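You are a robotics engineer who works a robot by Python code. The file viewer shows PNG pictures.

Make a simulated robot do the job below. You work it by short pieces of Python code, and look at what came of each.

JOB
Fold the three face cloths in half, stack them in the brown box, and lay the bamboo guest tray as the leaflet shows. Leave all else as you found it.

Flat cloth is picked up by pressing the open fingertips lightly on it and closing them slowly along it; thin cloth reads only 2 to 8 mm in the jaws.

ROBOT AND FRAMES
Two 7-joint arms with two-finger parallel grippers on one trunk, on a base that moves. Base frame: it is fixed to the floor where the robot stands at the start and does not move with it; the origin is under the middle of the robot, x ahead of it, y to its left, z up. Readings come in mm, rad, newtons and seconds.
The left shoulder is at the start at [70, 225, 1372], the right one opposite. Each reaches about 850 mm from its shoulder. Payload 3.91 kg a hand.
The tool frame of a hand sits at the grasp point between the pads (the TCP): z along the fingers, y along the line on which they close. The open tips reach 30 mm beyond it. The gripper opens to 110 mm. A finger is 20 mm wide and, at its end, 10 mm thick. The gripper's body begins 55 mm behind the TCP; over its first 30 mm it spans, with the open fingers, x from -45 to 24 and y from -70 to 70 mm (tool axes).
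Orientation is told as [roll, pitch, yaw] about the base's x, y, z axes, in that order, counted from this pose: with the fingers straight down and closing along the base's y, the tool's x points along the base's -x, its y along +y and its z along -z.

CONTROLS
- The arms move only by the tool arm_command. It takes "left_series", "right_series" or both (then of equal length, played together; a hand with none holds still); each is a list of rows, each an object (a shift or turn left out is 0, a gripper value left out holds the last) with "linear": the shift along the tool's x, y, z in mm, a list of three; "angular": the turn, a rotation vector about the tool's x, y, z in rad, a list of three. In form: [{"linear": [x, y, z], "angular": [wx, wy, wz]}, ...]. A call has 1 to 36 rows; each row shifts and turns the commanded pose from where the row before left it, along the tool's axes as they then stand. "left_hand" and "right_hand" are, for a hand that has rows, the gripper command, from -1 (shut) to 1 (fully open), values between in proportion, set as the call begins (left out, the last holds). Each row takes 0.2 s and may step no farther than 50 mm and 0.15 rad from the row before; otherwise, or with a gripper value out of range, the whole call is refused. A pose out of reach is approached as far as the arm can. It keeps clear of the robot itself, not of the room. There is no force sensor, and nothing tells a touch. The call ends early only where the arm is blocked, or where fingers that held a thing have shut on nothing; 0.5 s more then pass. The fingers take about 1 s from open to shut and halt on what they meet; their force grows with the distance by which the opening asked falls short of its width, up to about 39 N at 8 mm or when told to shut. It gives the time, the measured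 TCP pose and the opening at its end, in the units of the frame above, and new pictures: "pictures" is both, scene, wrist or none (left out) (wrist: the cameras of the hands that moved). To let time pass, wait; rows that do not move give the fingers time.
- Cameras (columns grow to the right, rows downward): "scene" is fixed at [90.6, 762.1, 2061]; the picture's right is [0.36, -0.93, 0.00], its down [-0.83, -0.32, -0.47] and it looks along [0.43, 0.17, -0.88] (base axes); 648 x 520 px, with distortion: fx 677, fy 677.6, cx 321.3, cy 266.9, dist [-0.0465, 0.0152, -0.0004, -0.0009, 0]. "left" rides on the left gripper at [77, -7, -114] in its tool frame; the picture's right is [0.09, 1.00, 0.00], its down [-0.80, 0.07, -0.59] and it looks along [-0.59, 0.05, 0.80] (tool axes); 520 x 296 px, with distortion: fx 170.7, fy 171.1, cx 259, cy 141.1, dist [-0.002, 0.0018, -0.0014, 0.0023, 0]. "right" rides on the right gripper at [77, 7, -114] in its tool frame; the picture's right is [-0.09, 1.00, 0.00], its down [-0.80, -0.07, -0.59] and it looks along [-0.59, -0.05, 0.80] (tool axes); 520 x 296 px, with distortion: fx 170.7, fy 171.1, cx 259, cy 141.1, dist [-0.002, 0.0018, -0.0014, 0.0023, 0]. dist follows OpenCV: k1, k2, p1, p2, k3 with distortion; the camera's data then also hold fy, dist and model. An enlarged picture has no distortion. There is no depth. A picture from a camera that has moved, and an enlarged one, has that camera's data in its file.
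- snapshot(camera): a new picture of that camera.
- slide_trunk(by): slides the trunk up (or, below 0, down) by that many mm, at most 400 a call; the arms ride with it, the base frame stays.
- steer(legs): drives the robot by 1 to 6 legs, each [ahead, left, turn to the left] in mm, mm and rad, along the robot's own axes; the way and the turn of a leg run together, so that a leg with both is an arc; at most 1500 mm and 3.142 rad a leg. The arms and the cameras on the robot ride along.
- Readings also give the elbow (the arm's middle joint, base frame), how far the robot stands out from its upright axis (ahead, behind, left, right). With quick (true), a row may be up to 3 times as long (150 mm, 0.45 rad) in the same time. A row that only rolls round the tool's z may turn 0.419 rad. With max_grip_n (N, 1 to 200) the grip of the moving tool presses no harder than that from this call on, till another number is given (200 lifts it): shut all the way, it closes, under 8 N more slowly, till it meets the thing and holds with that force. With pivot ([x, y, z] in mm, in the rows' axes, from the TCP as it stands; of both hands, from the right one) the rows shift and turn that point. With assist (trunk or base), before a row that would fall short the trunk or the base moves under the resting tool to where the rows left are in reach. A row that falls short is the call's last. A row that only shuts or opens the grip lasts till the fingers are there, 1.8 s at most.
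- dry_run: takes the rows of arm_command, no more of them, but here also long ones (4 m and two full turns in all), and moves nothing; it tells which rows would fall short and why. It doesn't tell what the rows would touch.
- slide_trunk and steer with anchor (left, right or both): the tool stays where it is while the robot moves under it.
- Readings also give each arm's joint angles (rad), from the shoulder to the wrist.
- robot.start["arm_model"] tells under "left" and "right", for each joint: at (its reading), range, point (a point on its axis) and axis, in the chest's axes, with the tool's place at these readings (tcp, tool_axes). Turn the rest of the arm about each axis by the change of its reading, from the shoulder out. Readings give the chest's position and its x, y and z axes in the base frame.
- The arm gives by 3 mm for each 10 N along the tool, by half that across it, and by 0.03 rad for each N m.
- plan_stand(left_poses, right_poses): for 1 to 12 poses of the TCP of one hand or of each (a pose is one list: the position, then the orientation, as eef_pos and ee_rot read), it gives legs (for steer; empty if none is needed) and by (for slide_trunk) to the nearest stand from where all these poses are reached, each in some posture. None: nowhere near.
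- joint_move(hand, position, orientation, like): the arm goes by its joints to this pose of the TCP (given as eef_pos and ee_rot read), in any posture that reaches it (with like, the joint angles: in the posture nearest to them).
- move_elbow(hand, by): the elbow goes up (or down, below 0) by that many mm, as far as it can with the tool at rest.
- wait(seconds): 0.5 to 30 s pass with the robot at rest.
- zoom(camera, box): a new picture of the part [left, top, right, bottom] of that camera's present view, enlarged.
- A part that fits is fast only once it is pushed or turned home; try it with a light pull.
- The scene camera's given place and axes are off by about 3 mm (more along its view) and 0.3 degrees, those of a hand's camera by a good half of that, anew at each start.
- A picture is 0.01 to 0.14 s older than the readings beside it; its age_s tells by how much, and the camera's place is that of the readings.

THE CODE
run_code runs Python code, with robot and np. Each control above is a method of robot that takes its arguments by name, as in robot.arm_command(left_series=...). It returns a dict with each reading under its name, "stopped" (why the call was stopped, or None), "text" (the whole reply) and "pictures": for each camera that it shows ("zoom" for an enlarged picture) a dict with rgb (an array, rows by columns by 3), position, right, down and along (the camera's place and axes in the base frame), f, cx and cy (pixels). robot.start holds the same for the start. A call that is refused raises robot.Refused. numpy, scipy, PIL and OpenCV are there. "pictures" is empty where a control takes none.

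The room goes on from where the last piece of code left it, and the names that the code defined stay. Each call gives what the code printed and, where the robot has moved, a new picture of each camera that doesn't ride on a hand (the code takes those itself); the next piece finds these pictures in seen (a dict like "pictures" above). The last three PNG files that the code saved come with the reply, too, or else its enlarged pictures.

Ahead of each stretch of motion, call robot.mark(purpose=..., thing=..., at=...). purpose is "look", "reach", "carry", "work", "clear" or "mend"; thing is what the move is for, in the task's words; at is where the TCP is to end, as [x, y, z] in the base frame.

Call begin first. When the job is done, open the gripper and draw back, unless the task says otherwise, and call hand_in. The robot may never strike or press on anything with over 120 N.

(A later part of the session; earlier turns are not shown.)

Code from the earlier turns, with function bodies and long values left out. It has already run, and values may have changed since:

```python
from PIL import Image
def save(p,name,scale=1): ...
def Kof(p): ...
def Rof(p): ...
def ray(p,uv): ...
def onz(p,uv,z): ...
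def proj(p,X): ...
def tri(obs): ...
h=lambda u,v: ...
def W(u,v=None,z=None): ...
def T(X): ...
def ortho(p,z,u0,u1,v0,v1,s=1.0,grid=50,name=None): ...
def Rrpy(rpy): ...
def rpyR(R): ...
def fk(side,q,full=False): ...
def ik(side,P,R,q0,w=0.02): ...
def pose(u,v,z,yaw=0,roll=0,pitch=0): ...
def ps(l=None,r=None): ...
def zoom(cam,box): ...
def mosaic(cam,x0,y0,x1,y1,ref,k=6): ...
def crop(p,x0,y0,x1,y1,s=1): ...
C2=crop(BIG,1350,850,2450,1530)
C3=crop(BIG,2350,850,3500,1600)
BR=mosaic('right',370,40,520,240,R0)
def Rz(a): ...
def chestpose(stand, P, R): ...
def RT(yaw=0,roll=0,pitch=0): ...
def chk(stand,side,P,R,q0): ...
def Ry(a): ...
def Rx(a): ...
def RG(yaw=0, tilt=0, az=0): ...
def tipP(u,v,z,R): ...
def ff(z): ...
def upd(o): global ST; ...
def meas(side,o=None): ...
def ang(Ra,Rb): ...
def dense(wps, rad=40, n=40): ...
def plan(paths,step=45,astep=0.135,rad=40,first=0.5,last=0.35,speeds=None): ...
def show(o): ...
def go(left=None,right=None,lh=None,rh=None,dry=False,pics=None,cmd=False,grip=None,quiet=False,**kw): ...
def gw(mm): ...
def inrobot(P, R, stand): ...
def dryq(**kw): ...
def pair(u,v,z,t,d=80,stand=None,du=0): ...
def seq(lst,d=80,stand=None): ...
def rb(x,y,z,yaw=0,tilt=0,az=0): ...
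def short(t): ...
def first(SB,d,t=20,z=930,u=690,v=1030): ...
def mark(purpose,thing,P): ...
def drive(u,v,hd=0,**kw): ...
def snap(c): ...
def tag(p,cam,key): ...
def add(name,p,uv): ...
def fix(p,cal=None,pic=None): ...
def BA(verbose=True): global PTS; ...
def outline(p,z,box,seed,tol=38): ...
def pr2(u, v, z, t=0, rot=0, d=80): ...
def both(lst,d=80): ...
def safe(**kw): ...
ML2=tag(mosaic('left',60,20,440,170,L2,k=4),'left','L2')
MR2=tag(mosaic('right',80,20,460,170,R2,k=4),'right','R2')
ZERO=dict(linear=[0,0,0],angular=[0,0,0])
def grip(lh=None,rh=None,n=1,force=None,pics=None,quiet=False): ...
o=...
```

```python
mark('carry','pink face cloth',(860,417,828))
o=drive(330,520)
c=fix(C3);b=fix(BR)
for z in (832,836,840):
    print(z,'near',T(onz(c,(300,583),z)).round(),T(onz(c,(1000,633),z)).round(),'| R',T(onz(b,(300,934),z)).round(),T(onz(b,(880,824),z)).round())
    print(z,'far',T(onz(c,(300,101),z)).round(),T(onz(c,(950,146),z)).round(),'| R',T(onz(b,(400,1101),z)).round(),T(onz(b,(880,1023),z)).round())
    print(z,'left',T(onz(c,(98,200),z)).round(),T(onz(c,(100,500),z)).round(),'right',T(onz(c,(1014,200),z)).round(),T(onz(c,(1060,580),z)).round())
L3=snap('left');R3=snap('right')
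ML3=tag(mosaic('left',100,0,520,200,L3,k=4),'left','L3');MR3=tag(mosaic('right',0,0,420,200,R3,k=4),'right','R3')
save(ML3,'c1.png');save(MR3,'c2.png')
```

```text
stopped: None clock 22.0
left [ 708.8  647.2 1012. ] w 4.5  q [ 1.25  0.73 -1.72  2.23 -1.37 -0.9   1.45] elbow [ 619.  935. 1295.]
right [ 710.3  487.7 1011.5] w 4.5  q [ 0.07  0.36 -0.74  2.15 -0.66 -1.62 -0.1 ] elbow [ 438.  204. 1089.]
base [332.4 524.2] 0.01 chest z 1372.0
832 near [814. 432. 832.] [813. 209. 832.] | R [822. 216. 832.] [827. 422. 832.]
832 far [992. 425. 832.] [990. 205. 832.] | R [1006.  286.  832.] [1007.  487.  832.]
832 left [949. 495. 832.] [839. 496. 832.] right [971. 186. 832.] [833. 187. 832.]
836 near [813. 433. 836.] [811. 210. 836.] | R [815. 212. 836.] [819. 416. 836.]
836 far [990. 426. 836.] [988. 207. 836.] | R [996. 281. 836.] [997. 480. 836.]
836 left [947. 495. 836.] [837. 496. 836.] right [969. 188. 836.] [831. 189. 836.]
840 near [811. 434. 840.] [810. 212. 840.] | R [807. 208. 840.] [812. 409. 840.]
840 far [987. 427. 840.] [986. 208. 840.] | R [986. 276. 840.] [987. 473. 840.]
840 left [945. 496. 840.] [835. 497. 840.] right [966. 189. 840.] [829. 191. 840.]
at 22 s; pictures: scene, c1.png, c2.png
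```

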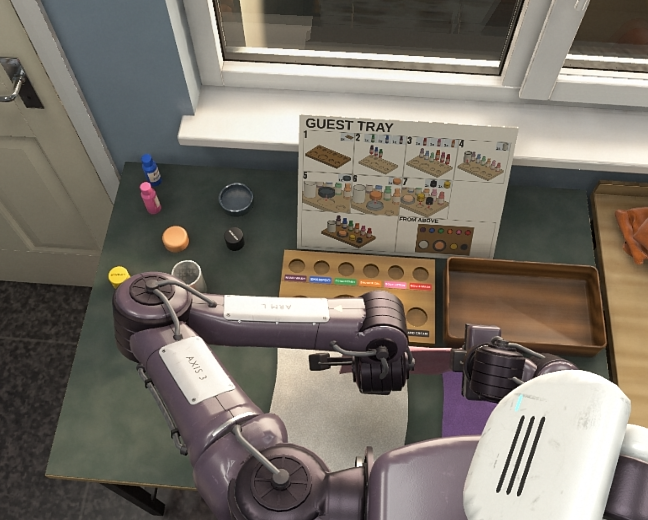

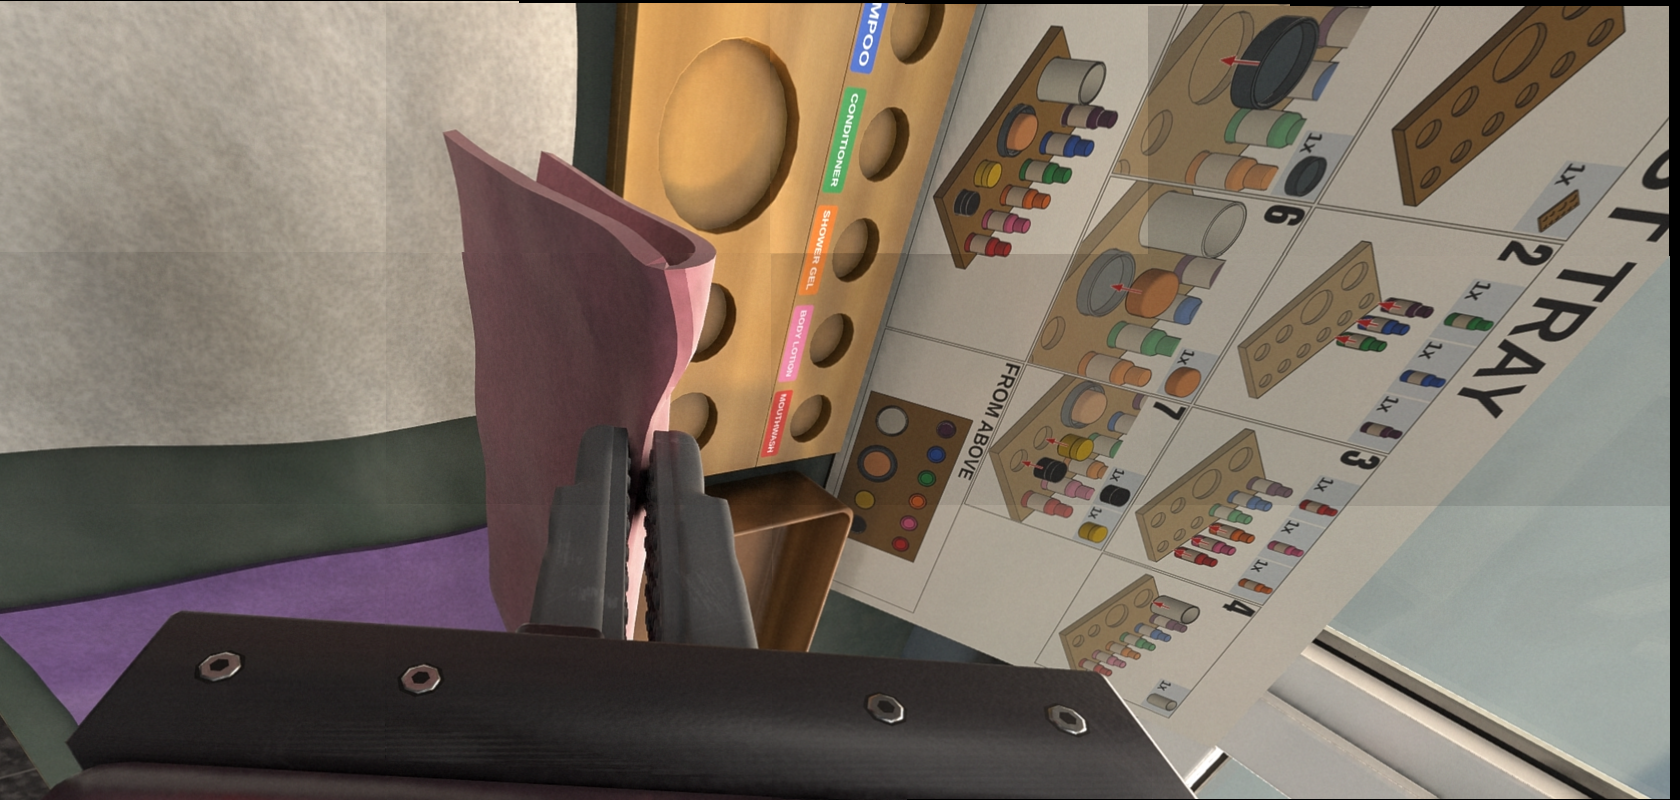

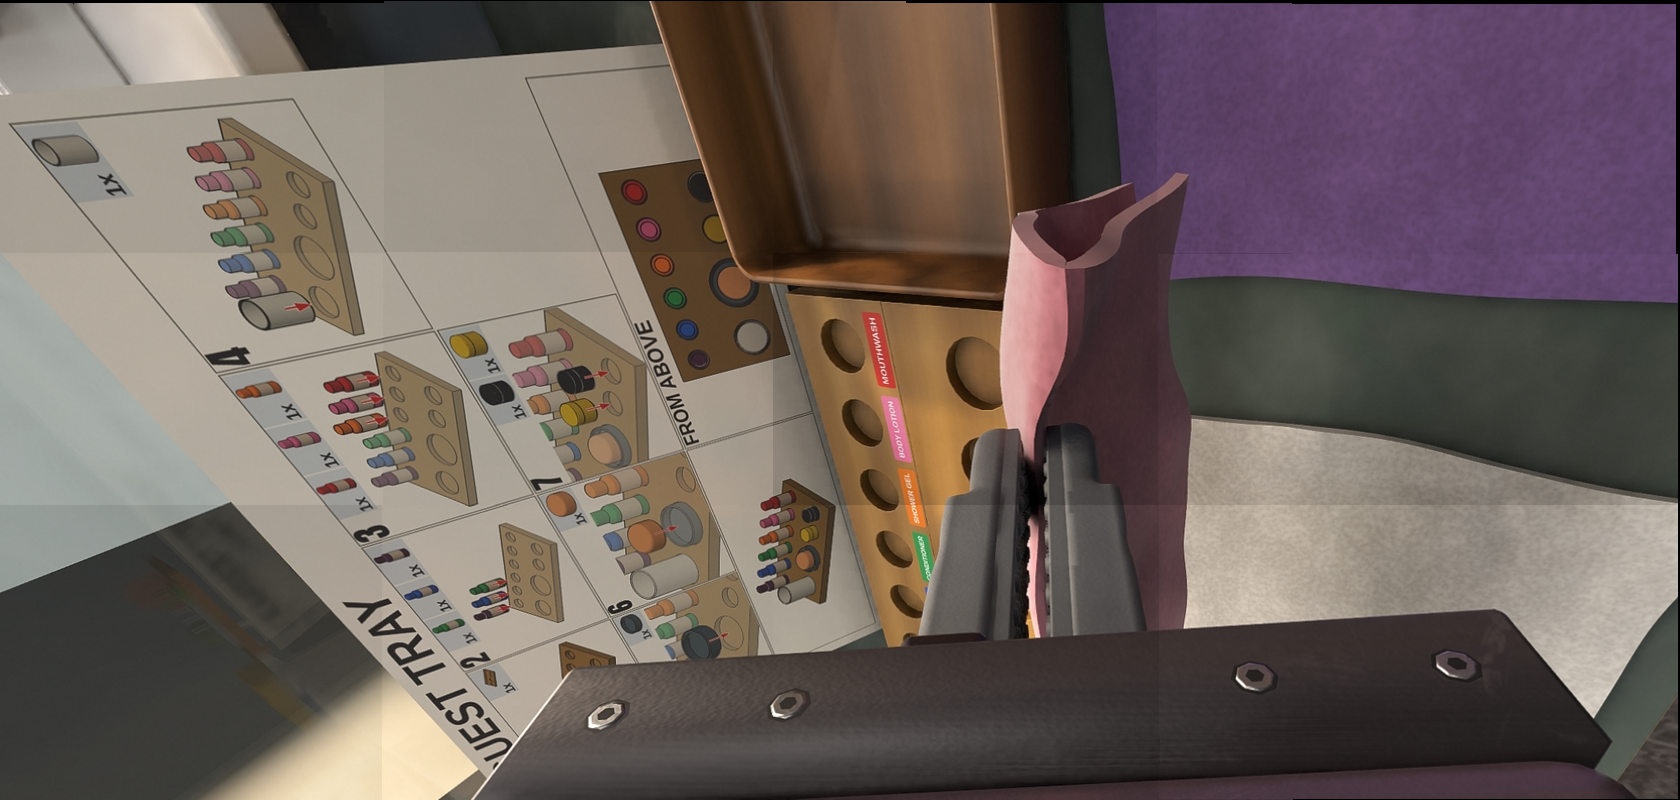

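```python
for p,pts in((ML3,[(444,132),(541,152)]),(MR3,[(1188,173),(1134,183)])):
    for q in pts: print([T(onz(fix(p),q,z)).round() for z in (868,878,888)])
# hole centres (rim ellipses) and tray corners for the joint fit
HS=dict(h1=(190.5,145),h2=(338,155),h3=(487,164.5),h4=(635.5,175),h5=(785,184.5),h6=(934.5,194.5),hT=(207.5,404),hD=(482,423),hL=(730,439.5),hC=(911,452))
for n,uv in HS.items(): add(n,C2,uv)
for n,uv in dict(h3=(884,144),h4=(855,250),h5=(831,340),h6=(810,418)).items(): add(n,ML3,uv)
for n,uv in dict(h6=(843,346),h5=(863,423),h4=(880,490),h3=(894,549)).items(): add(n,MR3,uv)
add('trBR',C2,(1020,108));add('trBR',MR3,(789,293));add('trBR',ML3,(836,453))
BA(False)
for n in('h3','h4','h5','h6','trBR','red','pinkFL'): print(n,PTS[n].round(1))
```

```text
[array([713., 701., 868.]), array([710., 702., 878.]), array([708., 703., 888.])]
[array([744., 697., 868.]), array([740., 699., 878.]), array([736., 700., 888.])]
[array([728., 445., 868.]), array([724., 443., 878.]), array([721., 442., 888.])]
[array([746., 447., 868.]), array([742., 446., 878.]), array([738., 444., 888.])]
  off lip S [-0.3 -2.7]
  off lip L1 [-5.4  0.3]
  off soap L1 [-4.1  1.3]
h3 [964.7 701.7 799.3]
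h4 [964.2 649.6 799.1]
h5 [964.1 597.6 799.1]
h6 [963.9 545.6 799.1]
trBR [999.8 515.6 798.5]
red [618.1 859.7 867.3]
pinkFL [ 531.5 1171.2  785.8]
at 22 s; pictures: none, as the robot has not moved
```

```python
def laypath(v,dz=0):
    return [(935,v,975,32),(962,v,938+dz,33),(973,v,910+dz,33),(927,v,868+dz,25),(882,v,826+dz,15),(860,v,802+dz,10)]
mark('carry','pink face cloth',pr2(860,339,802,10)[0][0])
o=safe(**both(laypath(339)),speeds=[38,22,14,22,22,16],rad=[40,15,8,30,15],pics='wrist')
if o:
    save(o['pictures']['left'],'c1.png',2);save(o['pictures']['right'],'c2.png',2)
    save(zoom('scene',[430,230,630,390]),'c3.png',1.5)
```

```text
NOT RUN: 21 left hand would fall short: row 17, 20, 21 (row 17: the arm would meet the robot's body; short by 20.0 mm and 0.07 rad; the last pose is in reach with the trunk moved by -100.0 mm)
at 22 s; pictures: scene
```

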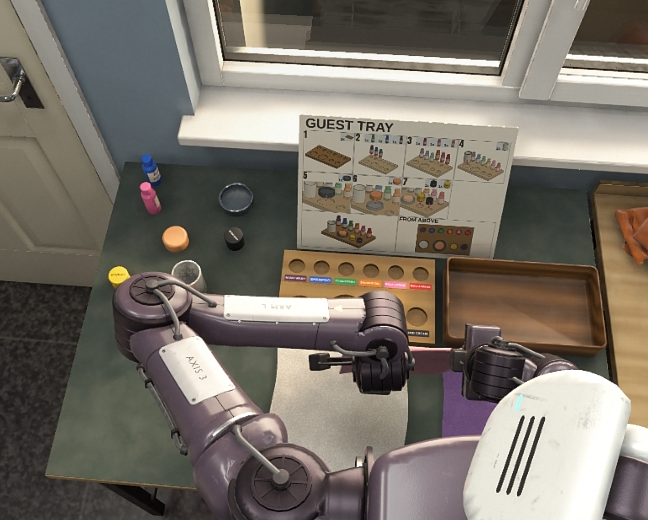

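```python
def shift(lst,du=0,dv=0,dz=0): return [(a[0]+du,a[1]+dv,a[2]+dz)+tuple(a[3:]) for a in lst]
rest=[(845,339,890,15),(680,700,880,15),(660,701,812,0),(660,701,781,0),(660,701,830,0),(662,701,900,14),(760,650,975,28)]
for dz in (0,30,50,70):
    print(dz,short(dryq(**both(shift(laypath(339)+rest,dz=dz)),step=55,astep=0.15)))
for tl in (15,20):
    lp=[(935,339,975,32),(962,339,938,35),(973,339,910,35),(927,339,868,30),(885,339,826,tl+5),(865,339,802,tl)]
    print('tilt',tl,short(dryq(**both(lp),step=22,astep=0.15)))
```

```text
0 26 rows: left hand would fall short: row 9, 10 (row 9: the arm would meet the robot's body; short by 37.0 mm and 0.105 rad; another posture of the arm reaches the last pose)
30 26 rows: left hand would fall short: row 10 (row 10: the arm would meet the robot's body; short by 21.0 mm and 0.07 rad; another posture of the arm reaches the last pose)
50 26 rows: every row is in reach
70 26 rows: every row is in reach
tilt 15 25 rows: left hand would fall short: row 24 (row 24: the arm would meet the robot's body; short by 9.0 mm and 0.035 rad; the last pose is in reach with the trunk moved by -50.0 mm)
tilt 20 25 rows: every row is in reach
at 22 s; pictures: scene
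```

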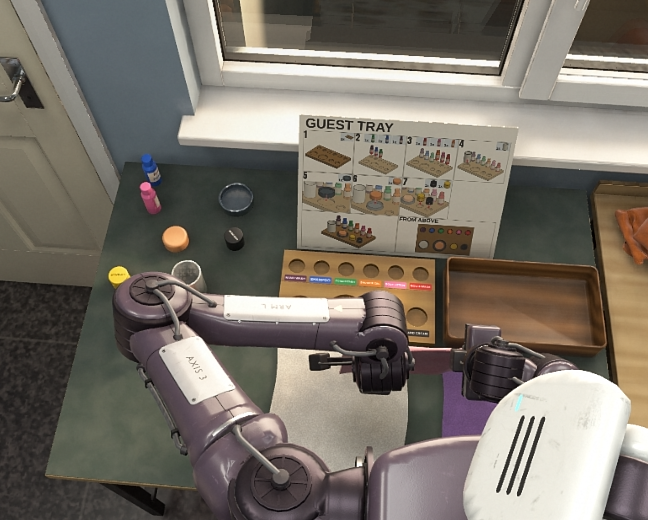

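```python
def laypath(v,dz=0,ue=863):
    return [(935,v,975,32),(962,v,938+dz,35),(973,v,910+dz,35),(927,v,868+dz,30),(883,v,826+dz,25),(ue,v,802+dz,21)]
mark('carry','pink face cloth',pr2(863,339,802,21)[0][0])
o=safe(**both(laypath(339)),speeds=[38,22,14,22,22,16],rad=[40,15,8,30,15],pics='wrist')
if o:
    save(o['pictures']['left'],'c1.png',2);save(o['pictures']['right'],'c2.png',2)
    save(zoom('scene',[430,230,630,390]),'c3.png',1.5)
```

```text
stopped: None clock 27.3
left [852.1 419.6 830.7] w 4.2 err [-0.1  0.6  0.7] 0.006 q [ 1.01 -0.27 -1.83  0.63 -0.81 -0.53  0.79] elbow [ 635.  652. 1216.]
right [852.3 260.1 829.9] w 4.5 err [ 0.1  1.1 -0.1] 0.007 q [ 0.11  0.44 -0.26  1.39 -0.56 -0.92 -0.71] elbow [ 451.  177. 1102.]
base [332.3 524.1] 0.01 chest z 1372.0
at 27 s; pictures: scene, c1.png, c2.png, c3.png
```

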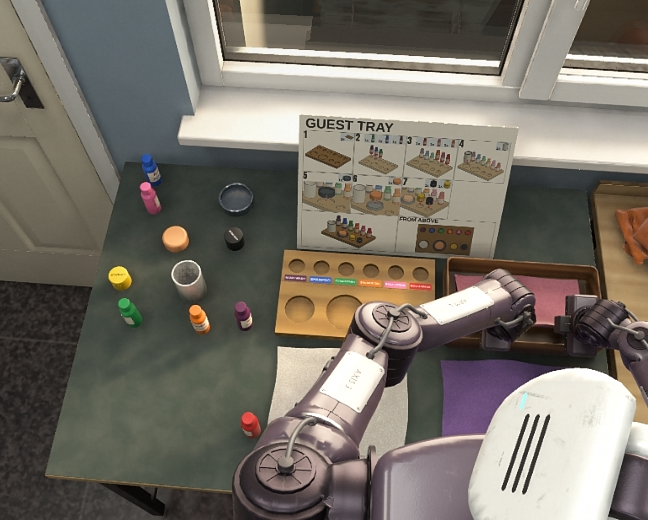

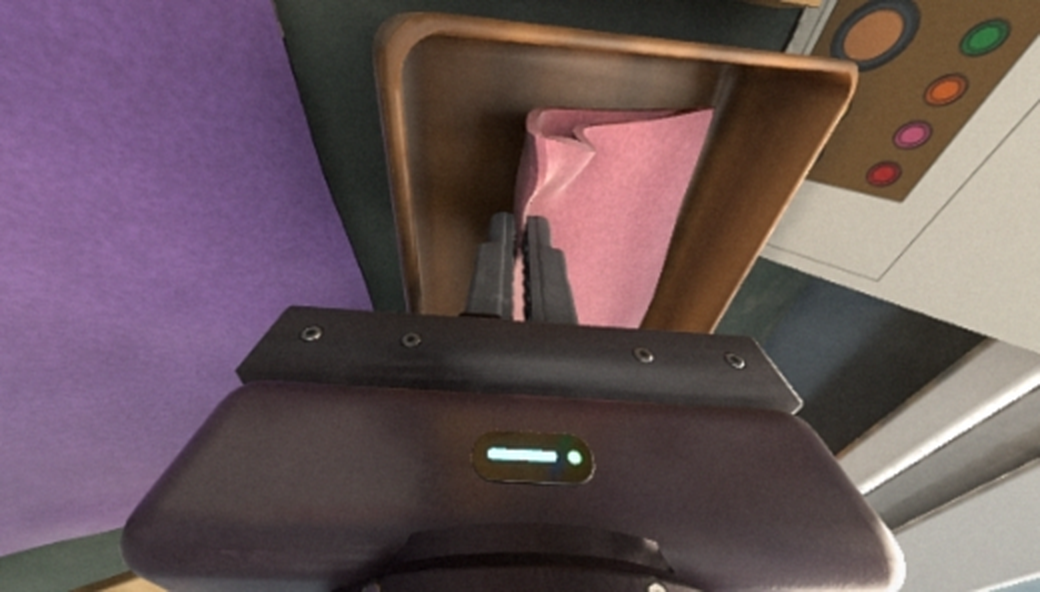

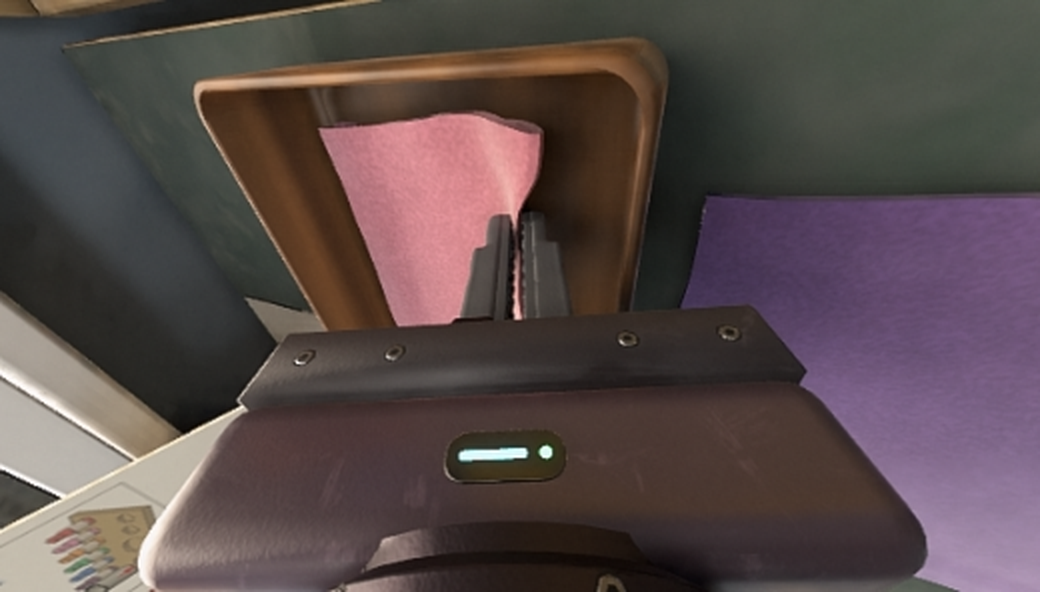

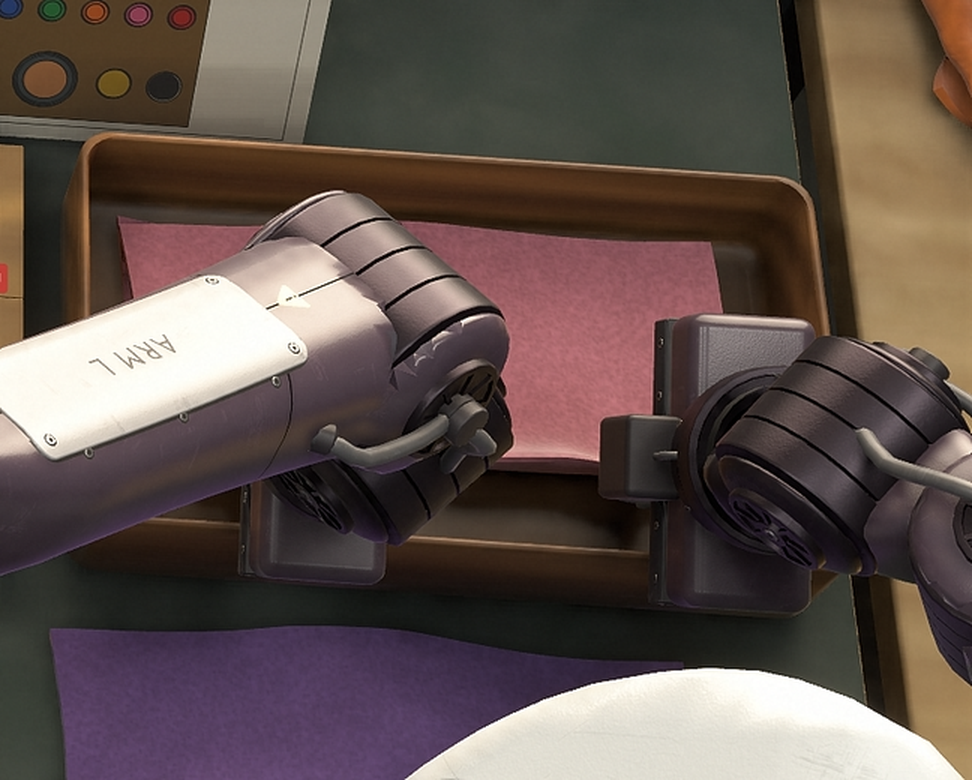

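```python
zl=tag(zoom('left',[220,30,400,132]),'left','x');zr=tag(zoom('right',[130,30,310,132]),'right','x')
save(zl,'c1.png',2);save(zr,'c2.png',2)
l=tag(o['pictures']['left'],'left','x');r=tag(o['pictures']['right'],'right','x')
for z in(792,796): print(T(onz(fix(l),h(713,109),z)).round(),T(onz(fix(l),h(530,115),z+5)).round(),T(onz(fix(r),h(320,128),z)).round(),T(onz(fix(r),h(542,130),z+5)).round())
```

```text
[969. 472. 792.] [866. 469. 797.] [979. 216. 792.] [852. 215. 797.]
[965. 473. 796.] [864. 470. 801.] [974. 215. 796.] [851. 214. 801.]
at 27 s; pictures: c1.png, c2.png
```

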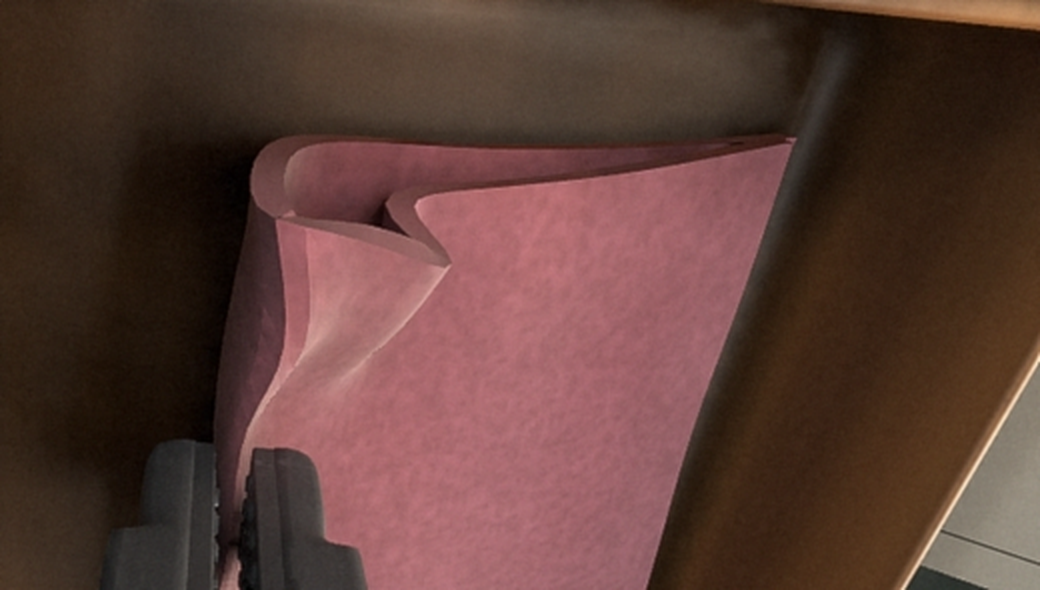

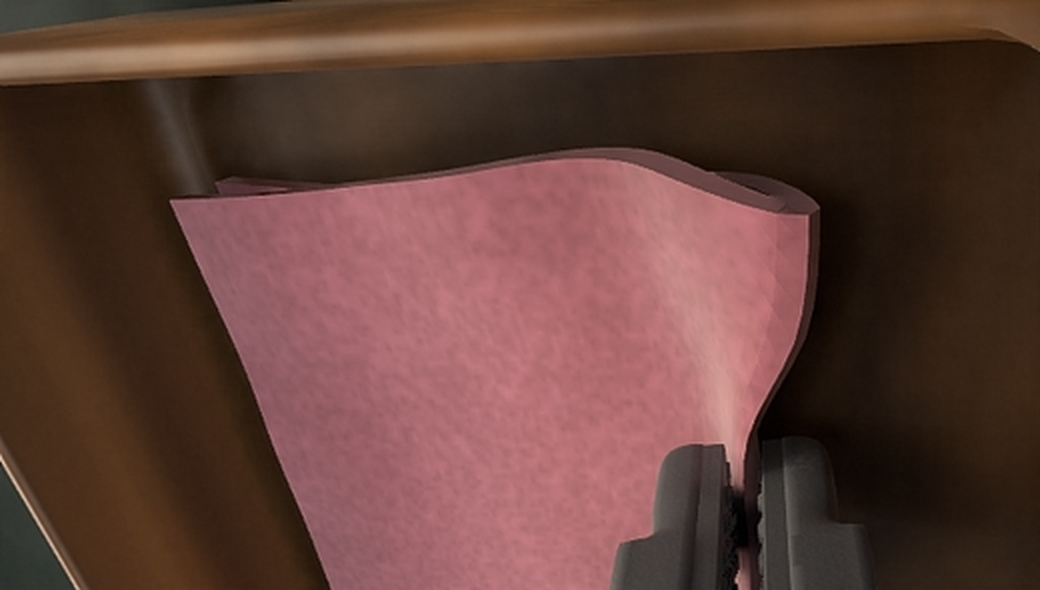

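```python
mark('work','smooth pink face cloth',pr2(853,339,809,18)[0][0])
o=safe(**both([(853,339,809,18)]),step=8,cmd=True,pics='wrist')
if o:
    save(zoom('left',[220,30,400,132]),'c1.png',1.5);save(zoom('right',[130,30,350,155]),'c2.png',1.5)
```

```text
stopped: None clock 28.2
left [844.3 419.7 838.4] w 4.2 err [0.6 0.7 0.9] 0.002 q [ 1.02 -0.26 -1.78  0.66 -0.88 -0.51  0.81] elbow [ 639.  656. 1220.]
right [843.9 260.  838.1] w 4.2 err [0.2 1.  0.6] 0.006 q [ 0.11  0.41 -0.21  1.41 -0.68 -1.   -0.67] elbow [ 452.  182. 1099.]
base [332.3 524.1] 0.01 chest z 1371.9
at 28 s; pictures: scene, c1.png, c2.png
```

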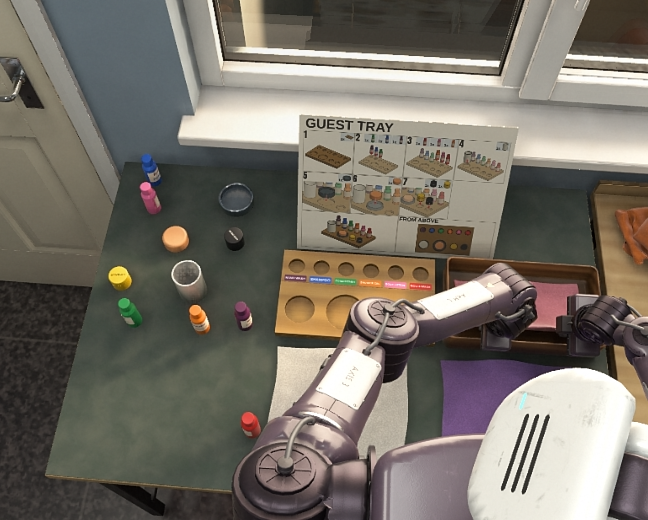

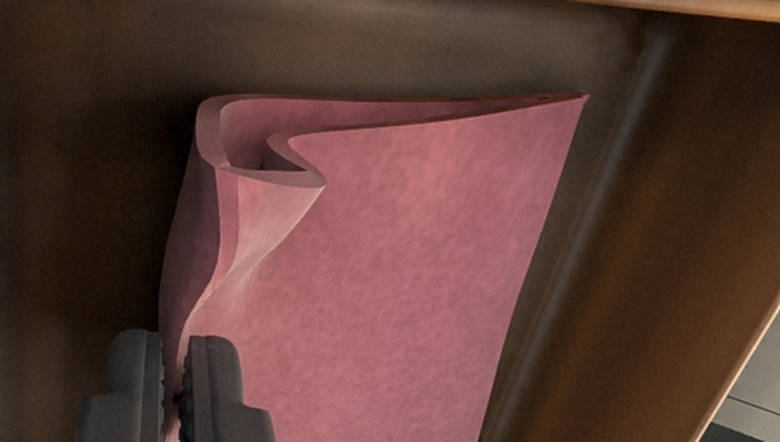

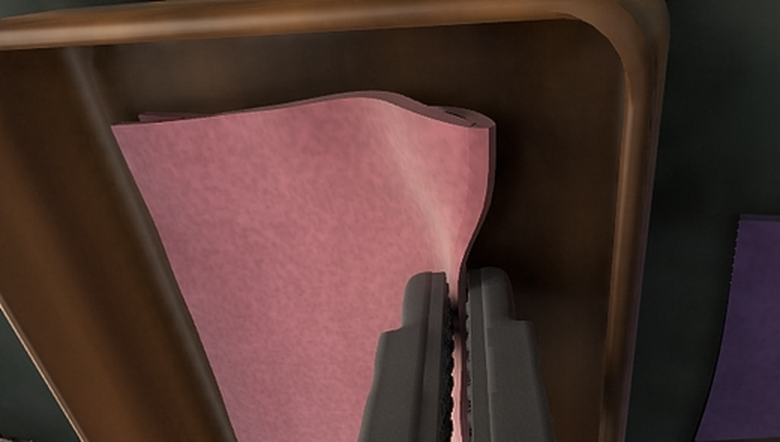

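```python
mark('clear','pink face cloth',pr2(830,345,885,18)[0][0])
o=grip(gw(18),gw(18),quiet=True)
o=safe(**both([(843,339,842,18),(828,345,885,18)]),speeds=[16,30],cmd=True,pics='wrist')
if o:
    save(zoom('left',[200,30,420,155]),'c1.png',1.5);save(zoom('right',[110,30,330,155]),'c2.png',1.5);save(zoom('scene',[430,230,630,390]),'c3.png',1.5)
```

```text
stopped: None clock 31.2
left [819.1 425.9 914.5] w 18.2 err [0.4 0.9 1. ] 0.003 q [ 1.14 -0.1  -1.69  1.07 -1.14 -0.63  1.06] elbow [ 665.  701. 1246.]
right [819.2 266.2 914.4] w 18.2 err [0.4 1.2 0.9] 0.007 q [ 0.02  0.28  0.05  1.69 -1.02 -1.24 -0.54] elbow [ 429.  214. 1085.]
base [332.3 524.1] 0.01 chest z 1372.1
at 31 s; pictures: scene, c1.png, c2.png, c3.png
```

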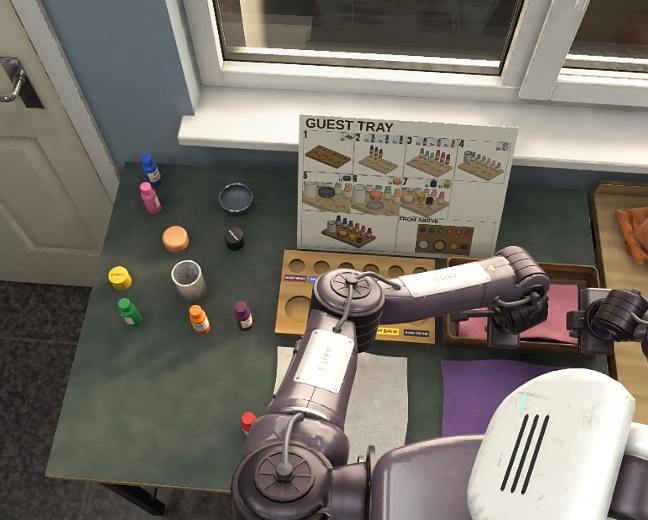

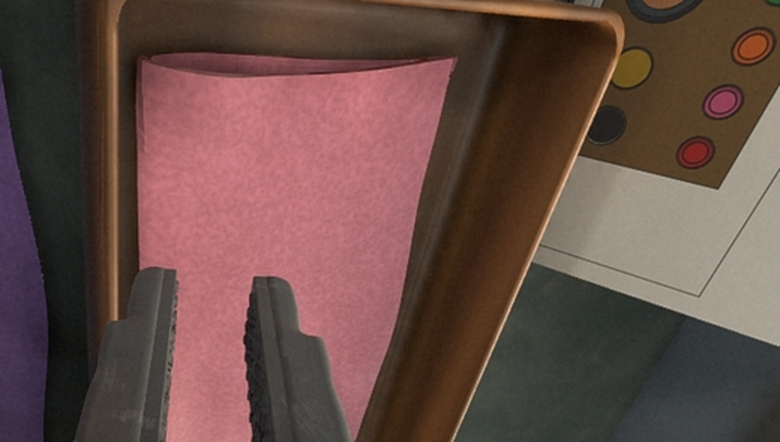

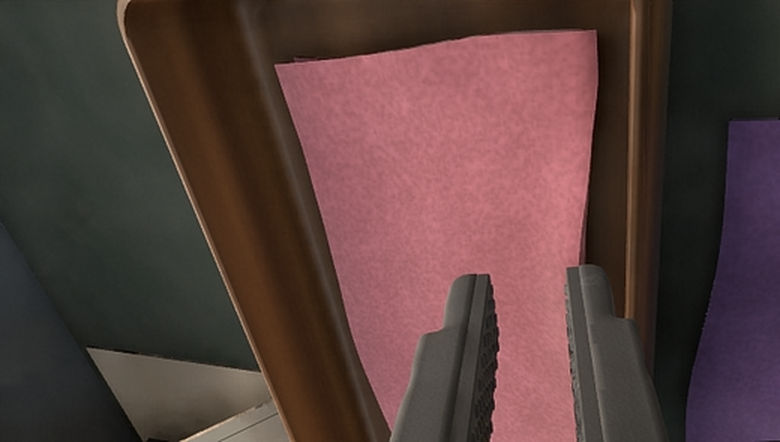

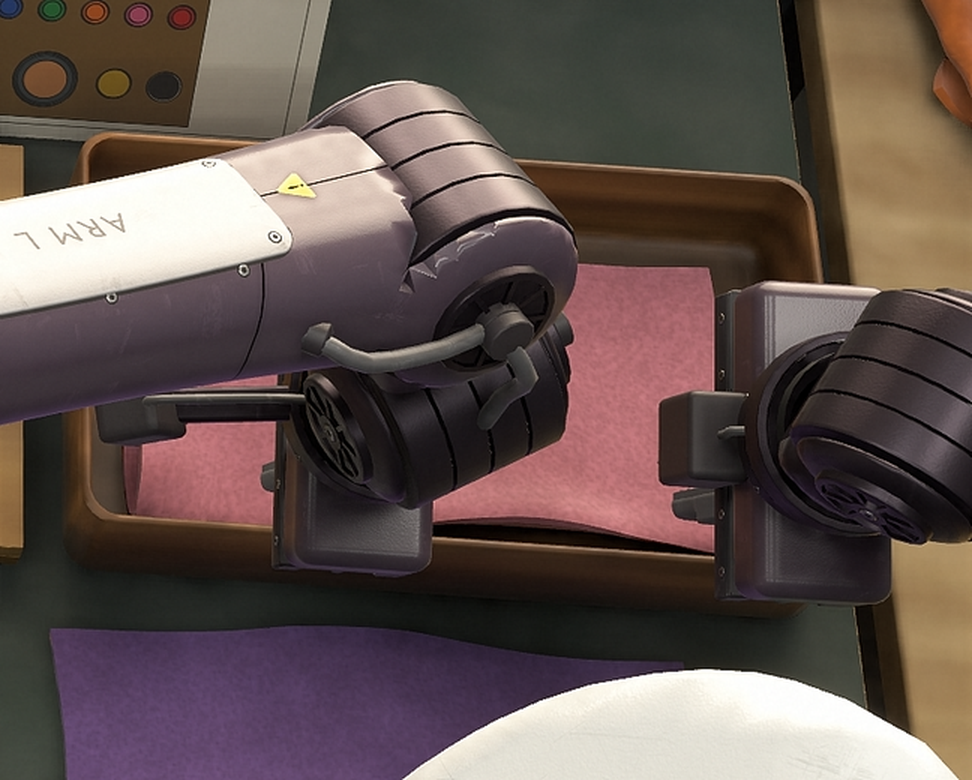

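```python
mark('reach','white face cloth',pr2(659,701.5,781,0,-0.8)[0][0])
o=safe(**both([(740,420,880,16),(665,690,850,6,-0.8),(659,701.5,808,0,-0.8),(659,701.5,781,0,-0.8)]),speeds=[45,45,30,12],rad=[60,40,8],lh=gw(50),rh=gw(50),cmd=True,pics='wrist')
if o:
    save(o['pictures']['left'],'c1.png',1.5);save(o['pictures']['right'],'c2.png',1.5);save(zoom('scene',[430,230,630,390]),'c3.png',1.5)
```

```text
stopped: None clock 34.4
left [658.9 784.  813.5] w 50.2 err [-1.2  2.5  2.5] 0.005 q [ 0.99  0.95 -1.9   1.72 -0.79 -0.44  0.63] elbow [ 550.  981. 1262.]
right [657.4 624.  813.8] w 50.2 err [-0.5  2.5  2.8] 0.006 q [ 0.18 -0.07 -0.89  1.25 -0.51 -1.39 -0.15] elbow [ 465.  334. 1081.]
base [332.3 524.1] 0.01 chest z 1372.1
at 34 s; pictures: scene, c1.png, c2.png, c3.png
```

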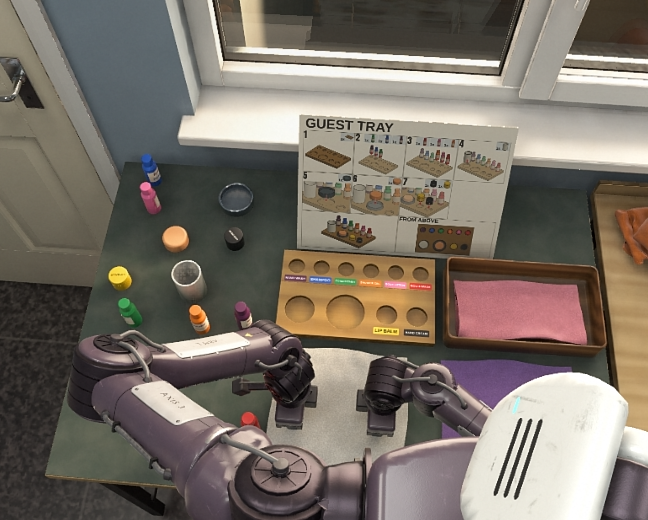

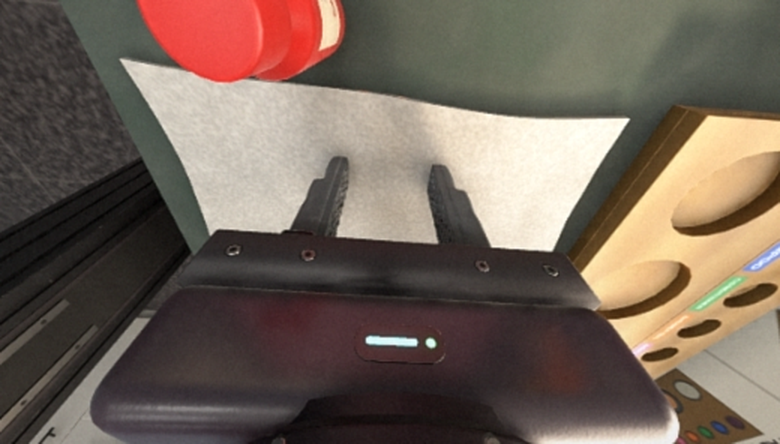

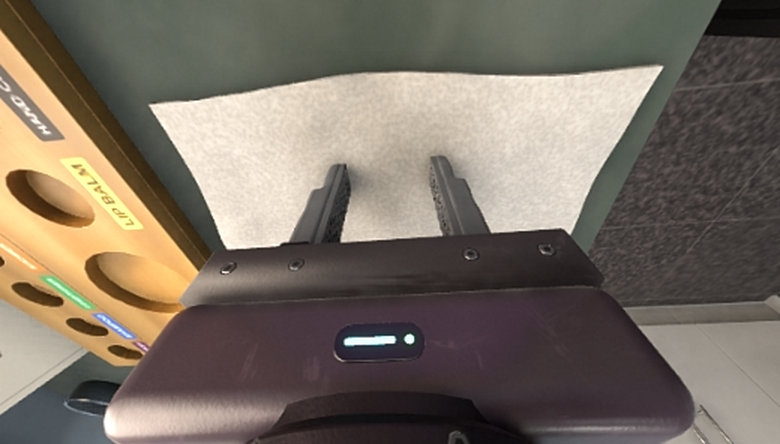

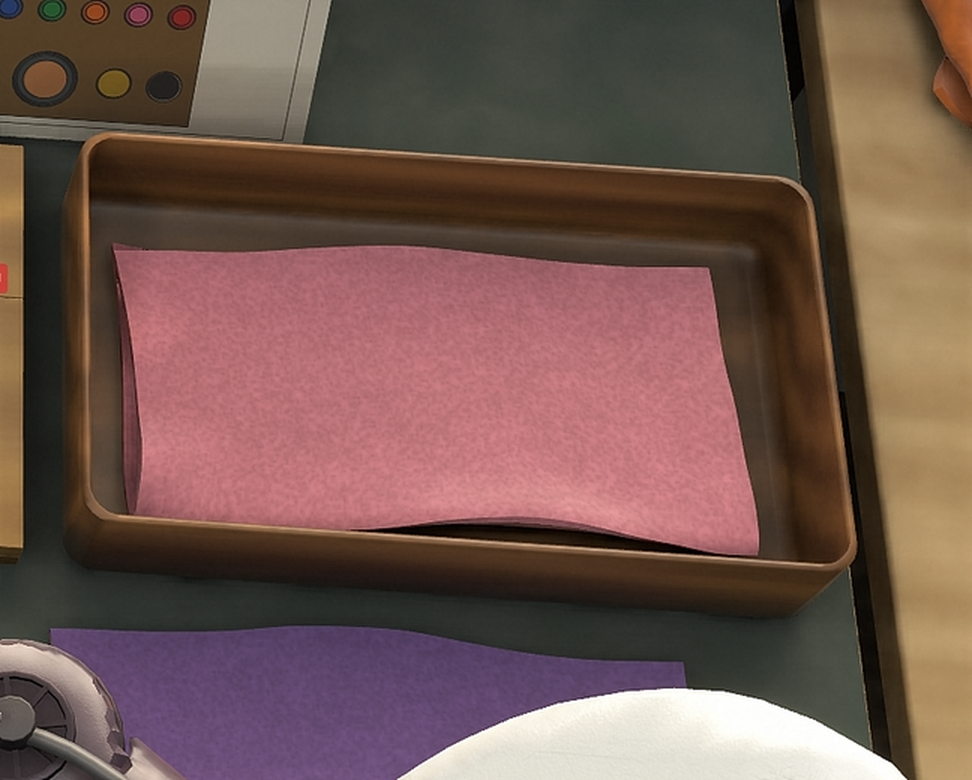

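```python
SP=tag(zoom('scene',[430,230,630,390]),'scene','S');_=ortho(fix(SP),795,790,1010,170,520,3,50,'c3.png')
L4=snap('left');R4=snap('right')
ML4=tag(mosaic('left',340,40,520,260,L4,k=5),'left','L4');MR4=tag(mosaic('right',0,0,200,260,R4,k=5),'right','R4')
mark('work','fold white face cloth',pr2(659,701.5,781,0,-0.8)[0][0])
o=grip(-1,-1,force=25,pics='wrist')
Image.fromarray(np.hstack([o['pictures']['left']['rgb'],o['pictures']['right']['rgb']]).astype(np.uint8)).resize((1560,444)).save('c1.png')
```

```text
stopped: None clock 36.9
left [659.7 783.9 813.4] w 4.2 err [-0.4  2.4  2.4] 0.006 q [ 0.99  0.95 -1.9   1.72 -0.79 -0.43  0.62] elbow [ 549.  981. 1262.]
right [657.6 624.6 813.8] w 4.5 err [-0.3  3.1  2.8] 0.004 q [ 0.18 -0.07 -0.89  1.25 -0.51 -1.39 -0.15] elbow [ 466.  335. 1081.]
base [332.3 524.1] 0.01 chest z 1371.8
at 37 s; pictures: scene, c3.png, c1.png
```

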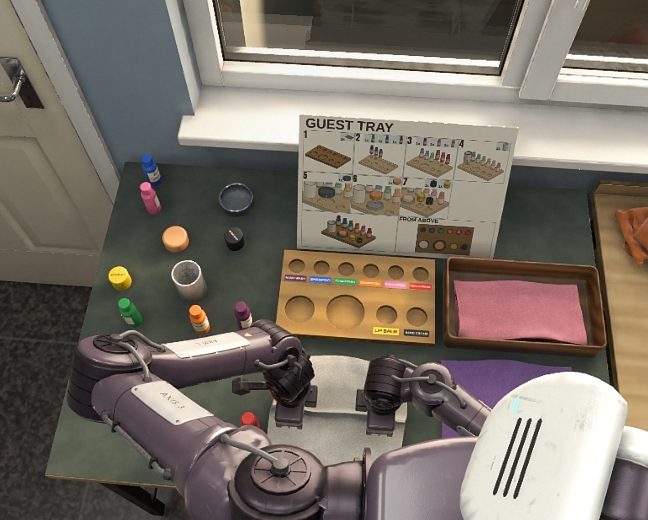

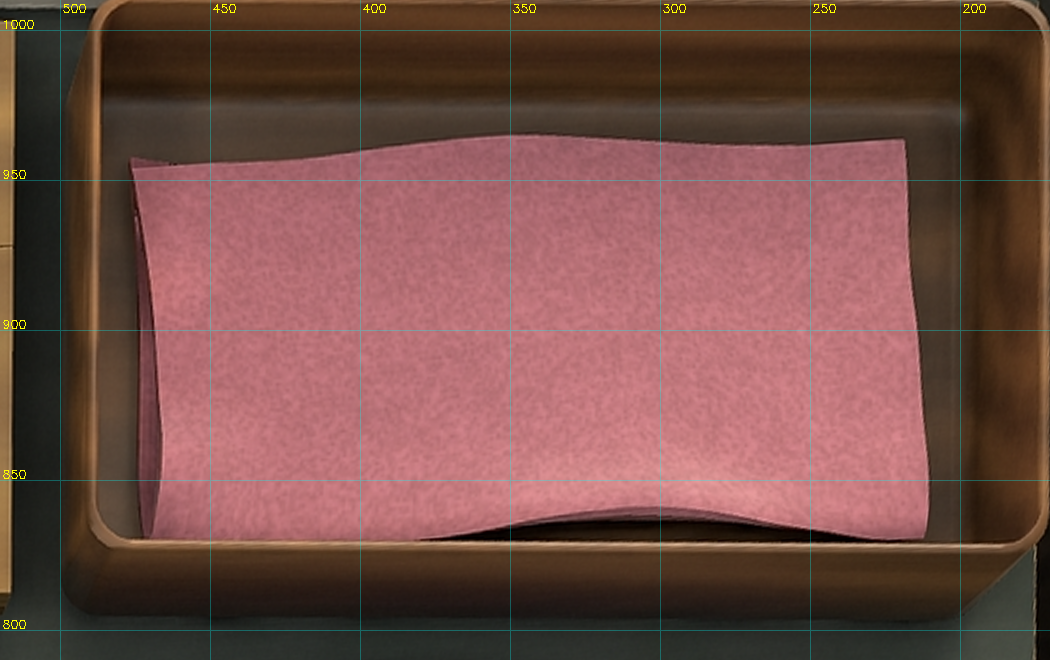

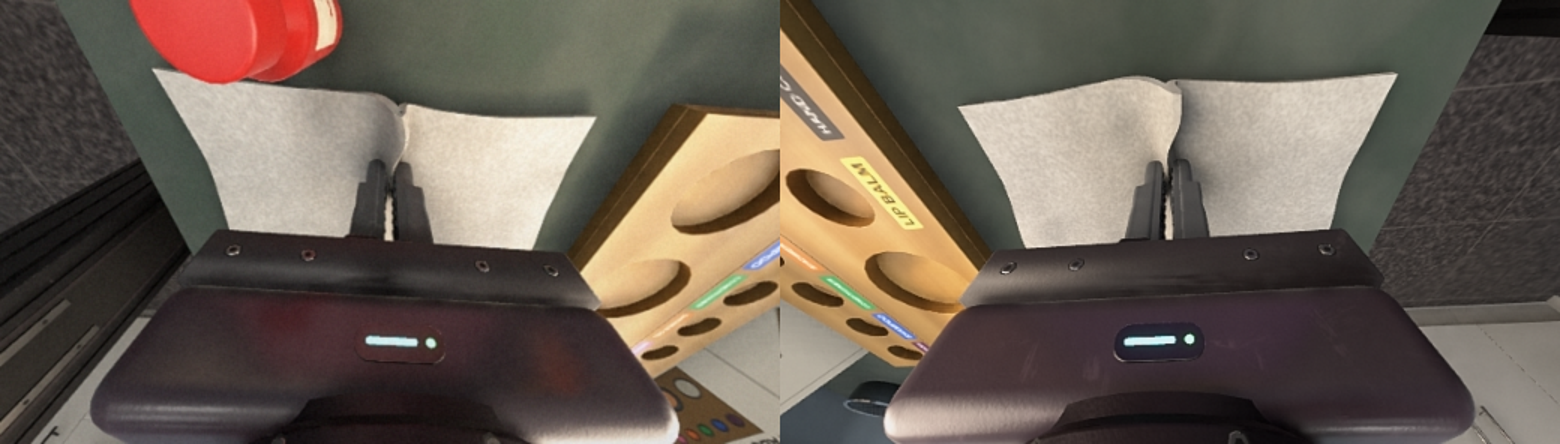

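```python
def laypath(v,dz=0):
    return [(930,v,978,32),(958,v,940+dz,35),(969,v,910+dz,35),(924,v,869+dz,30),(880,v,829+dz,24),(854,v,808+dz,19)]
mark('work','fold white face cloth',pr2(700,680,950,24)[0][0])
lift=[(659,701.5,830,0,-0.8),(662,701.5,898,14,-0.5),(760,620,975,28)]
mark('carry','white face cloth',pr2(854,343.5,817,19)[0][0])
o=safe(**both(lift+laypath(343.5,9)),speeds=[25,35,42,40,22,14,22,22,14],rad=[20,30,60,40,15,8,30,15],cmd=True,pics='wrist')
if o:
    save(zoom('left',[200,30,420,155]),'c1.png',1.5);save(zoom('right',[110,30,330,155]),'c2.png',1.5);save(zoom('scene',[430,230,630,390]),'c3.png',1.5)
```

```text
stopped: None clock 43.0
left [843.6 424.  846. ] w 4.5 err [-0.6  0.5  0.6] 0.003 q [ 1.02 -0.2  -1.74  0.75 -0.89 -0.57  0.81] elbow [ 643.  670. 1218.]
right [844.6 264.6 845.8] w 4.5 err [0.4 1.1 0.4] 0.004 q [ 0.12  0.45 -0.26  1.45 -0.68 -0.99 -0.59] elbow [ 454.  171. 1104.]
base [332.3 524.1] 0.01 chest z 1371.9
at 43 s; pictures: scene, c1.png, c2.png, c3.png
```

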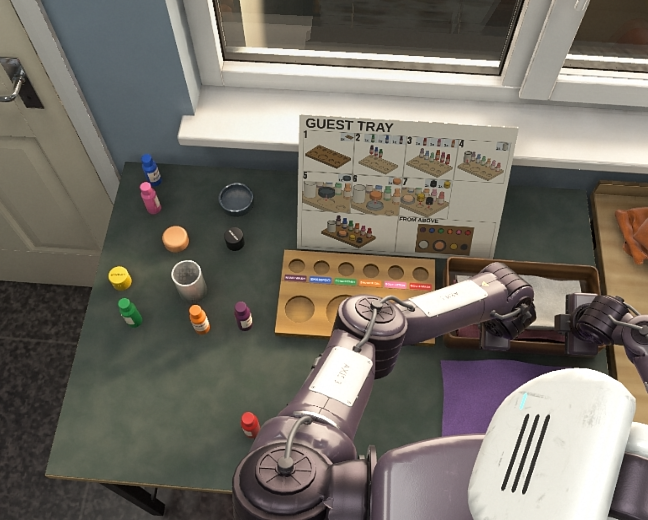

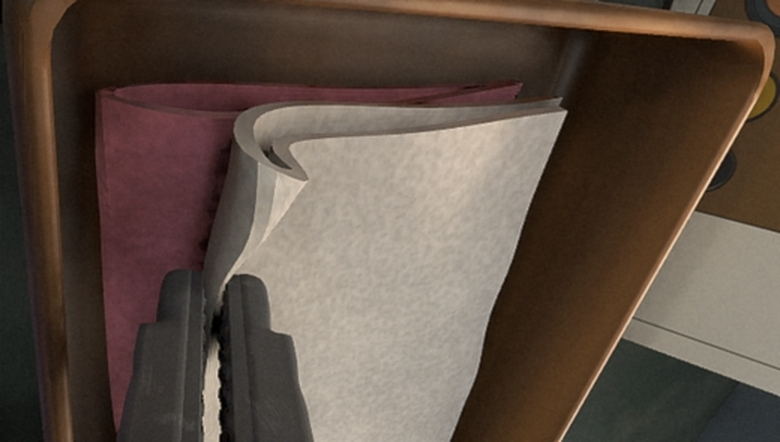

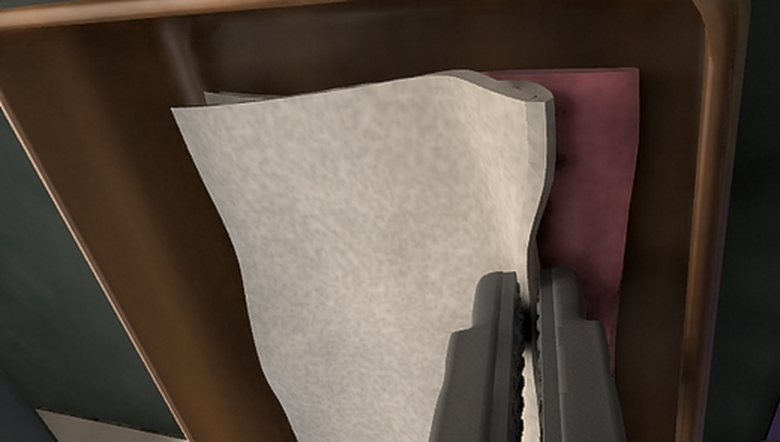

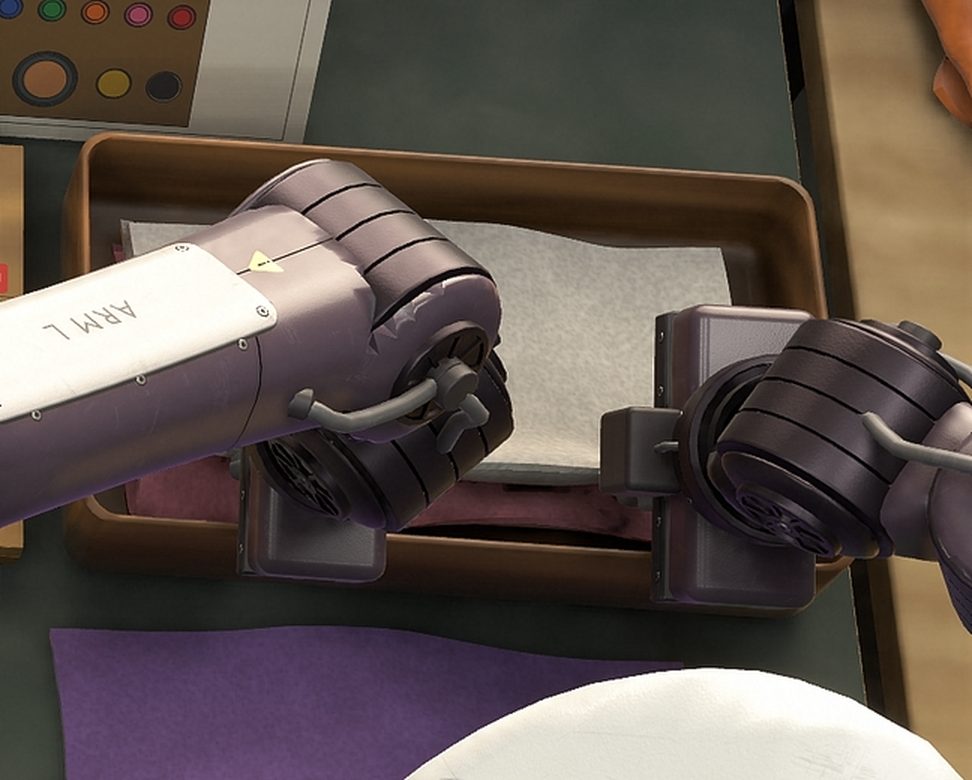

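```python
mark('carry','white face cloth',pr2(846,345,823,17)[0][0])
o=safe(**both([(846,345,823,17)]),step=8,cmd=True,quiet=True)
mark('clear','white face cloth',pr2(822,348,885,16)[0][0])
o=grip(gw(18),gw(18),quiet=True)
o=safe(**both([(839,345,848,17),(822,348,885,16)]),speeds=[16,30],cmd=True,pics='wrist')
if o:
    save(zoom('left',[200,30,420,155]),'c1.png',1.5);save(zoom('right',[110,30,330,155]),'c2.png',1.5);save(zoom('scene',[430,230,630,390]),'c3.png',1.5)
```

```text
stopped: None clock 46.2
left [812.8 428.8 915. ] w 18.5 err [-1.   0.8  1.2] 0.007 q [ 1.11 -0.08 -1.63  1.09 -1.17 -0.65  1.04] elbow [ 663.  707. 1238.]
right [813.7 268.7 914.7] w 18.5 err [-0.1  0.7  0.9] 0.004 q [ 0.06  0.29  0.04  1.67 -1.17 -1.26 -0.39] elbow [ 439.  212. 1086.]
base [332.3 524.1] 0.01 chest z 1371.3
at 46 s; pictures: scene, c1.png, c2.png, c3.png
```

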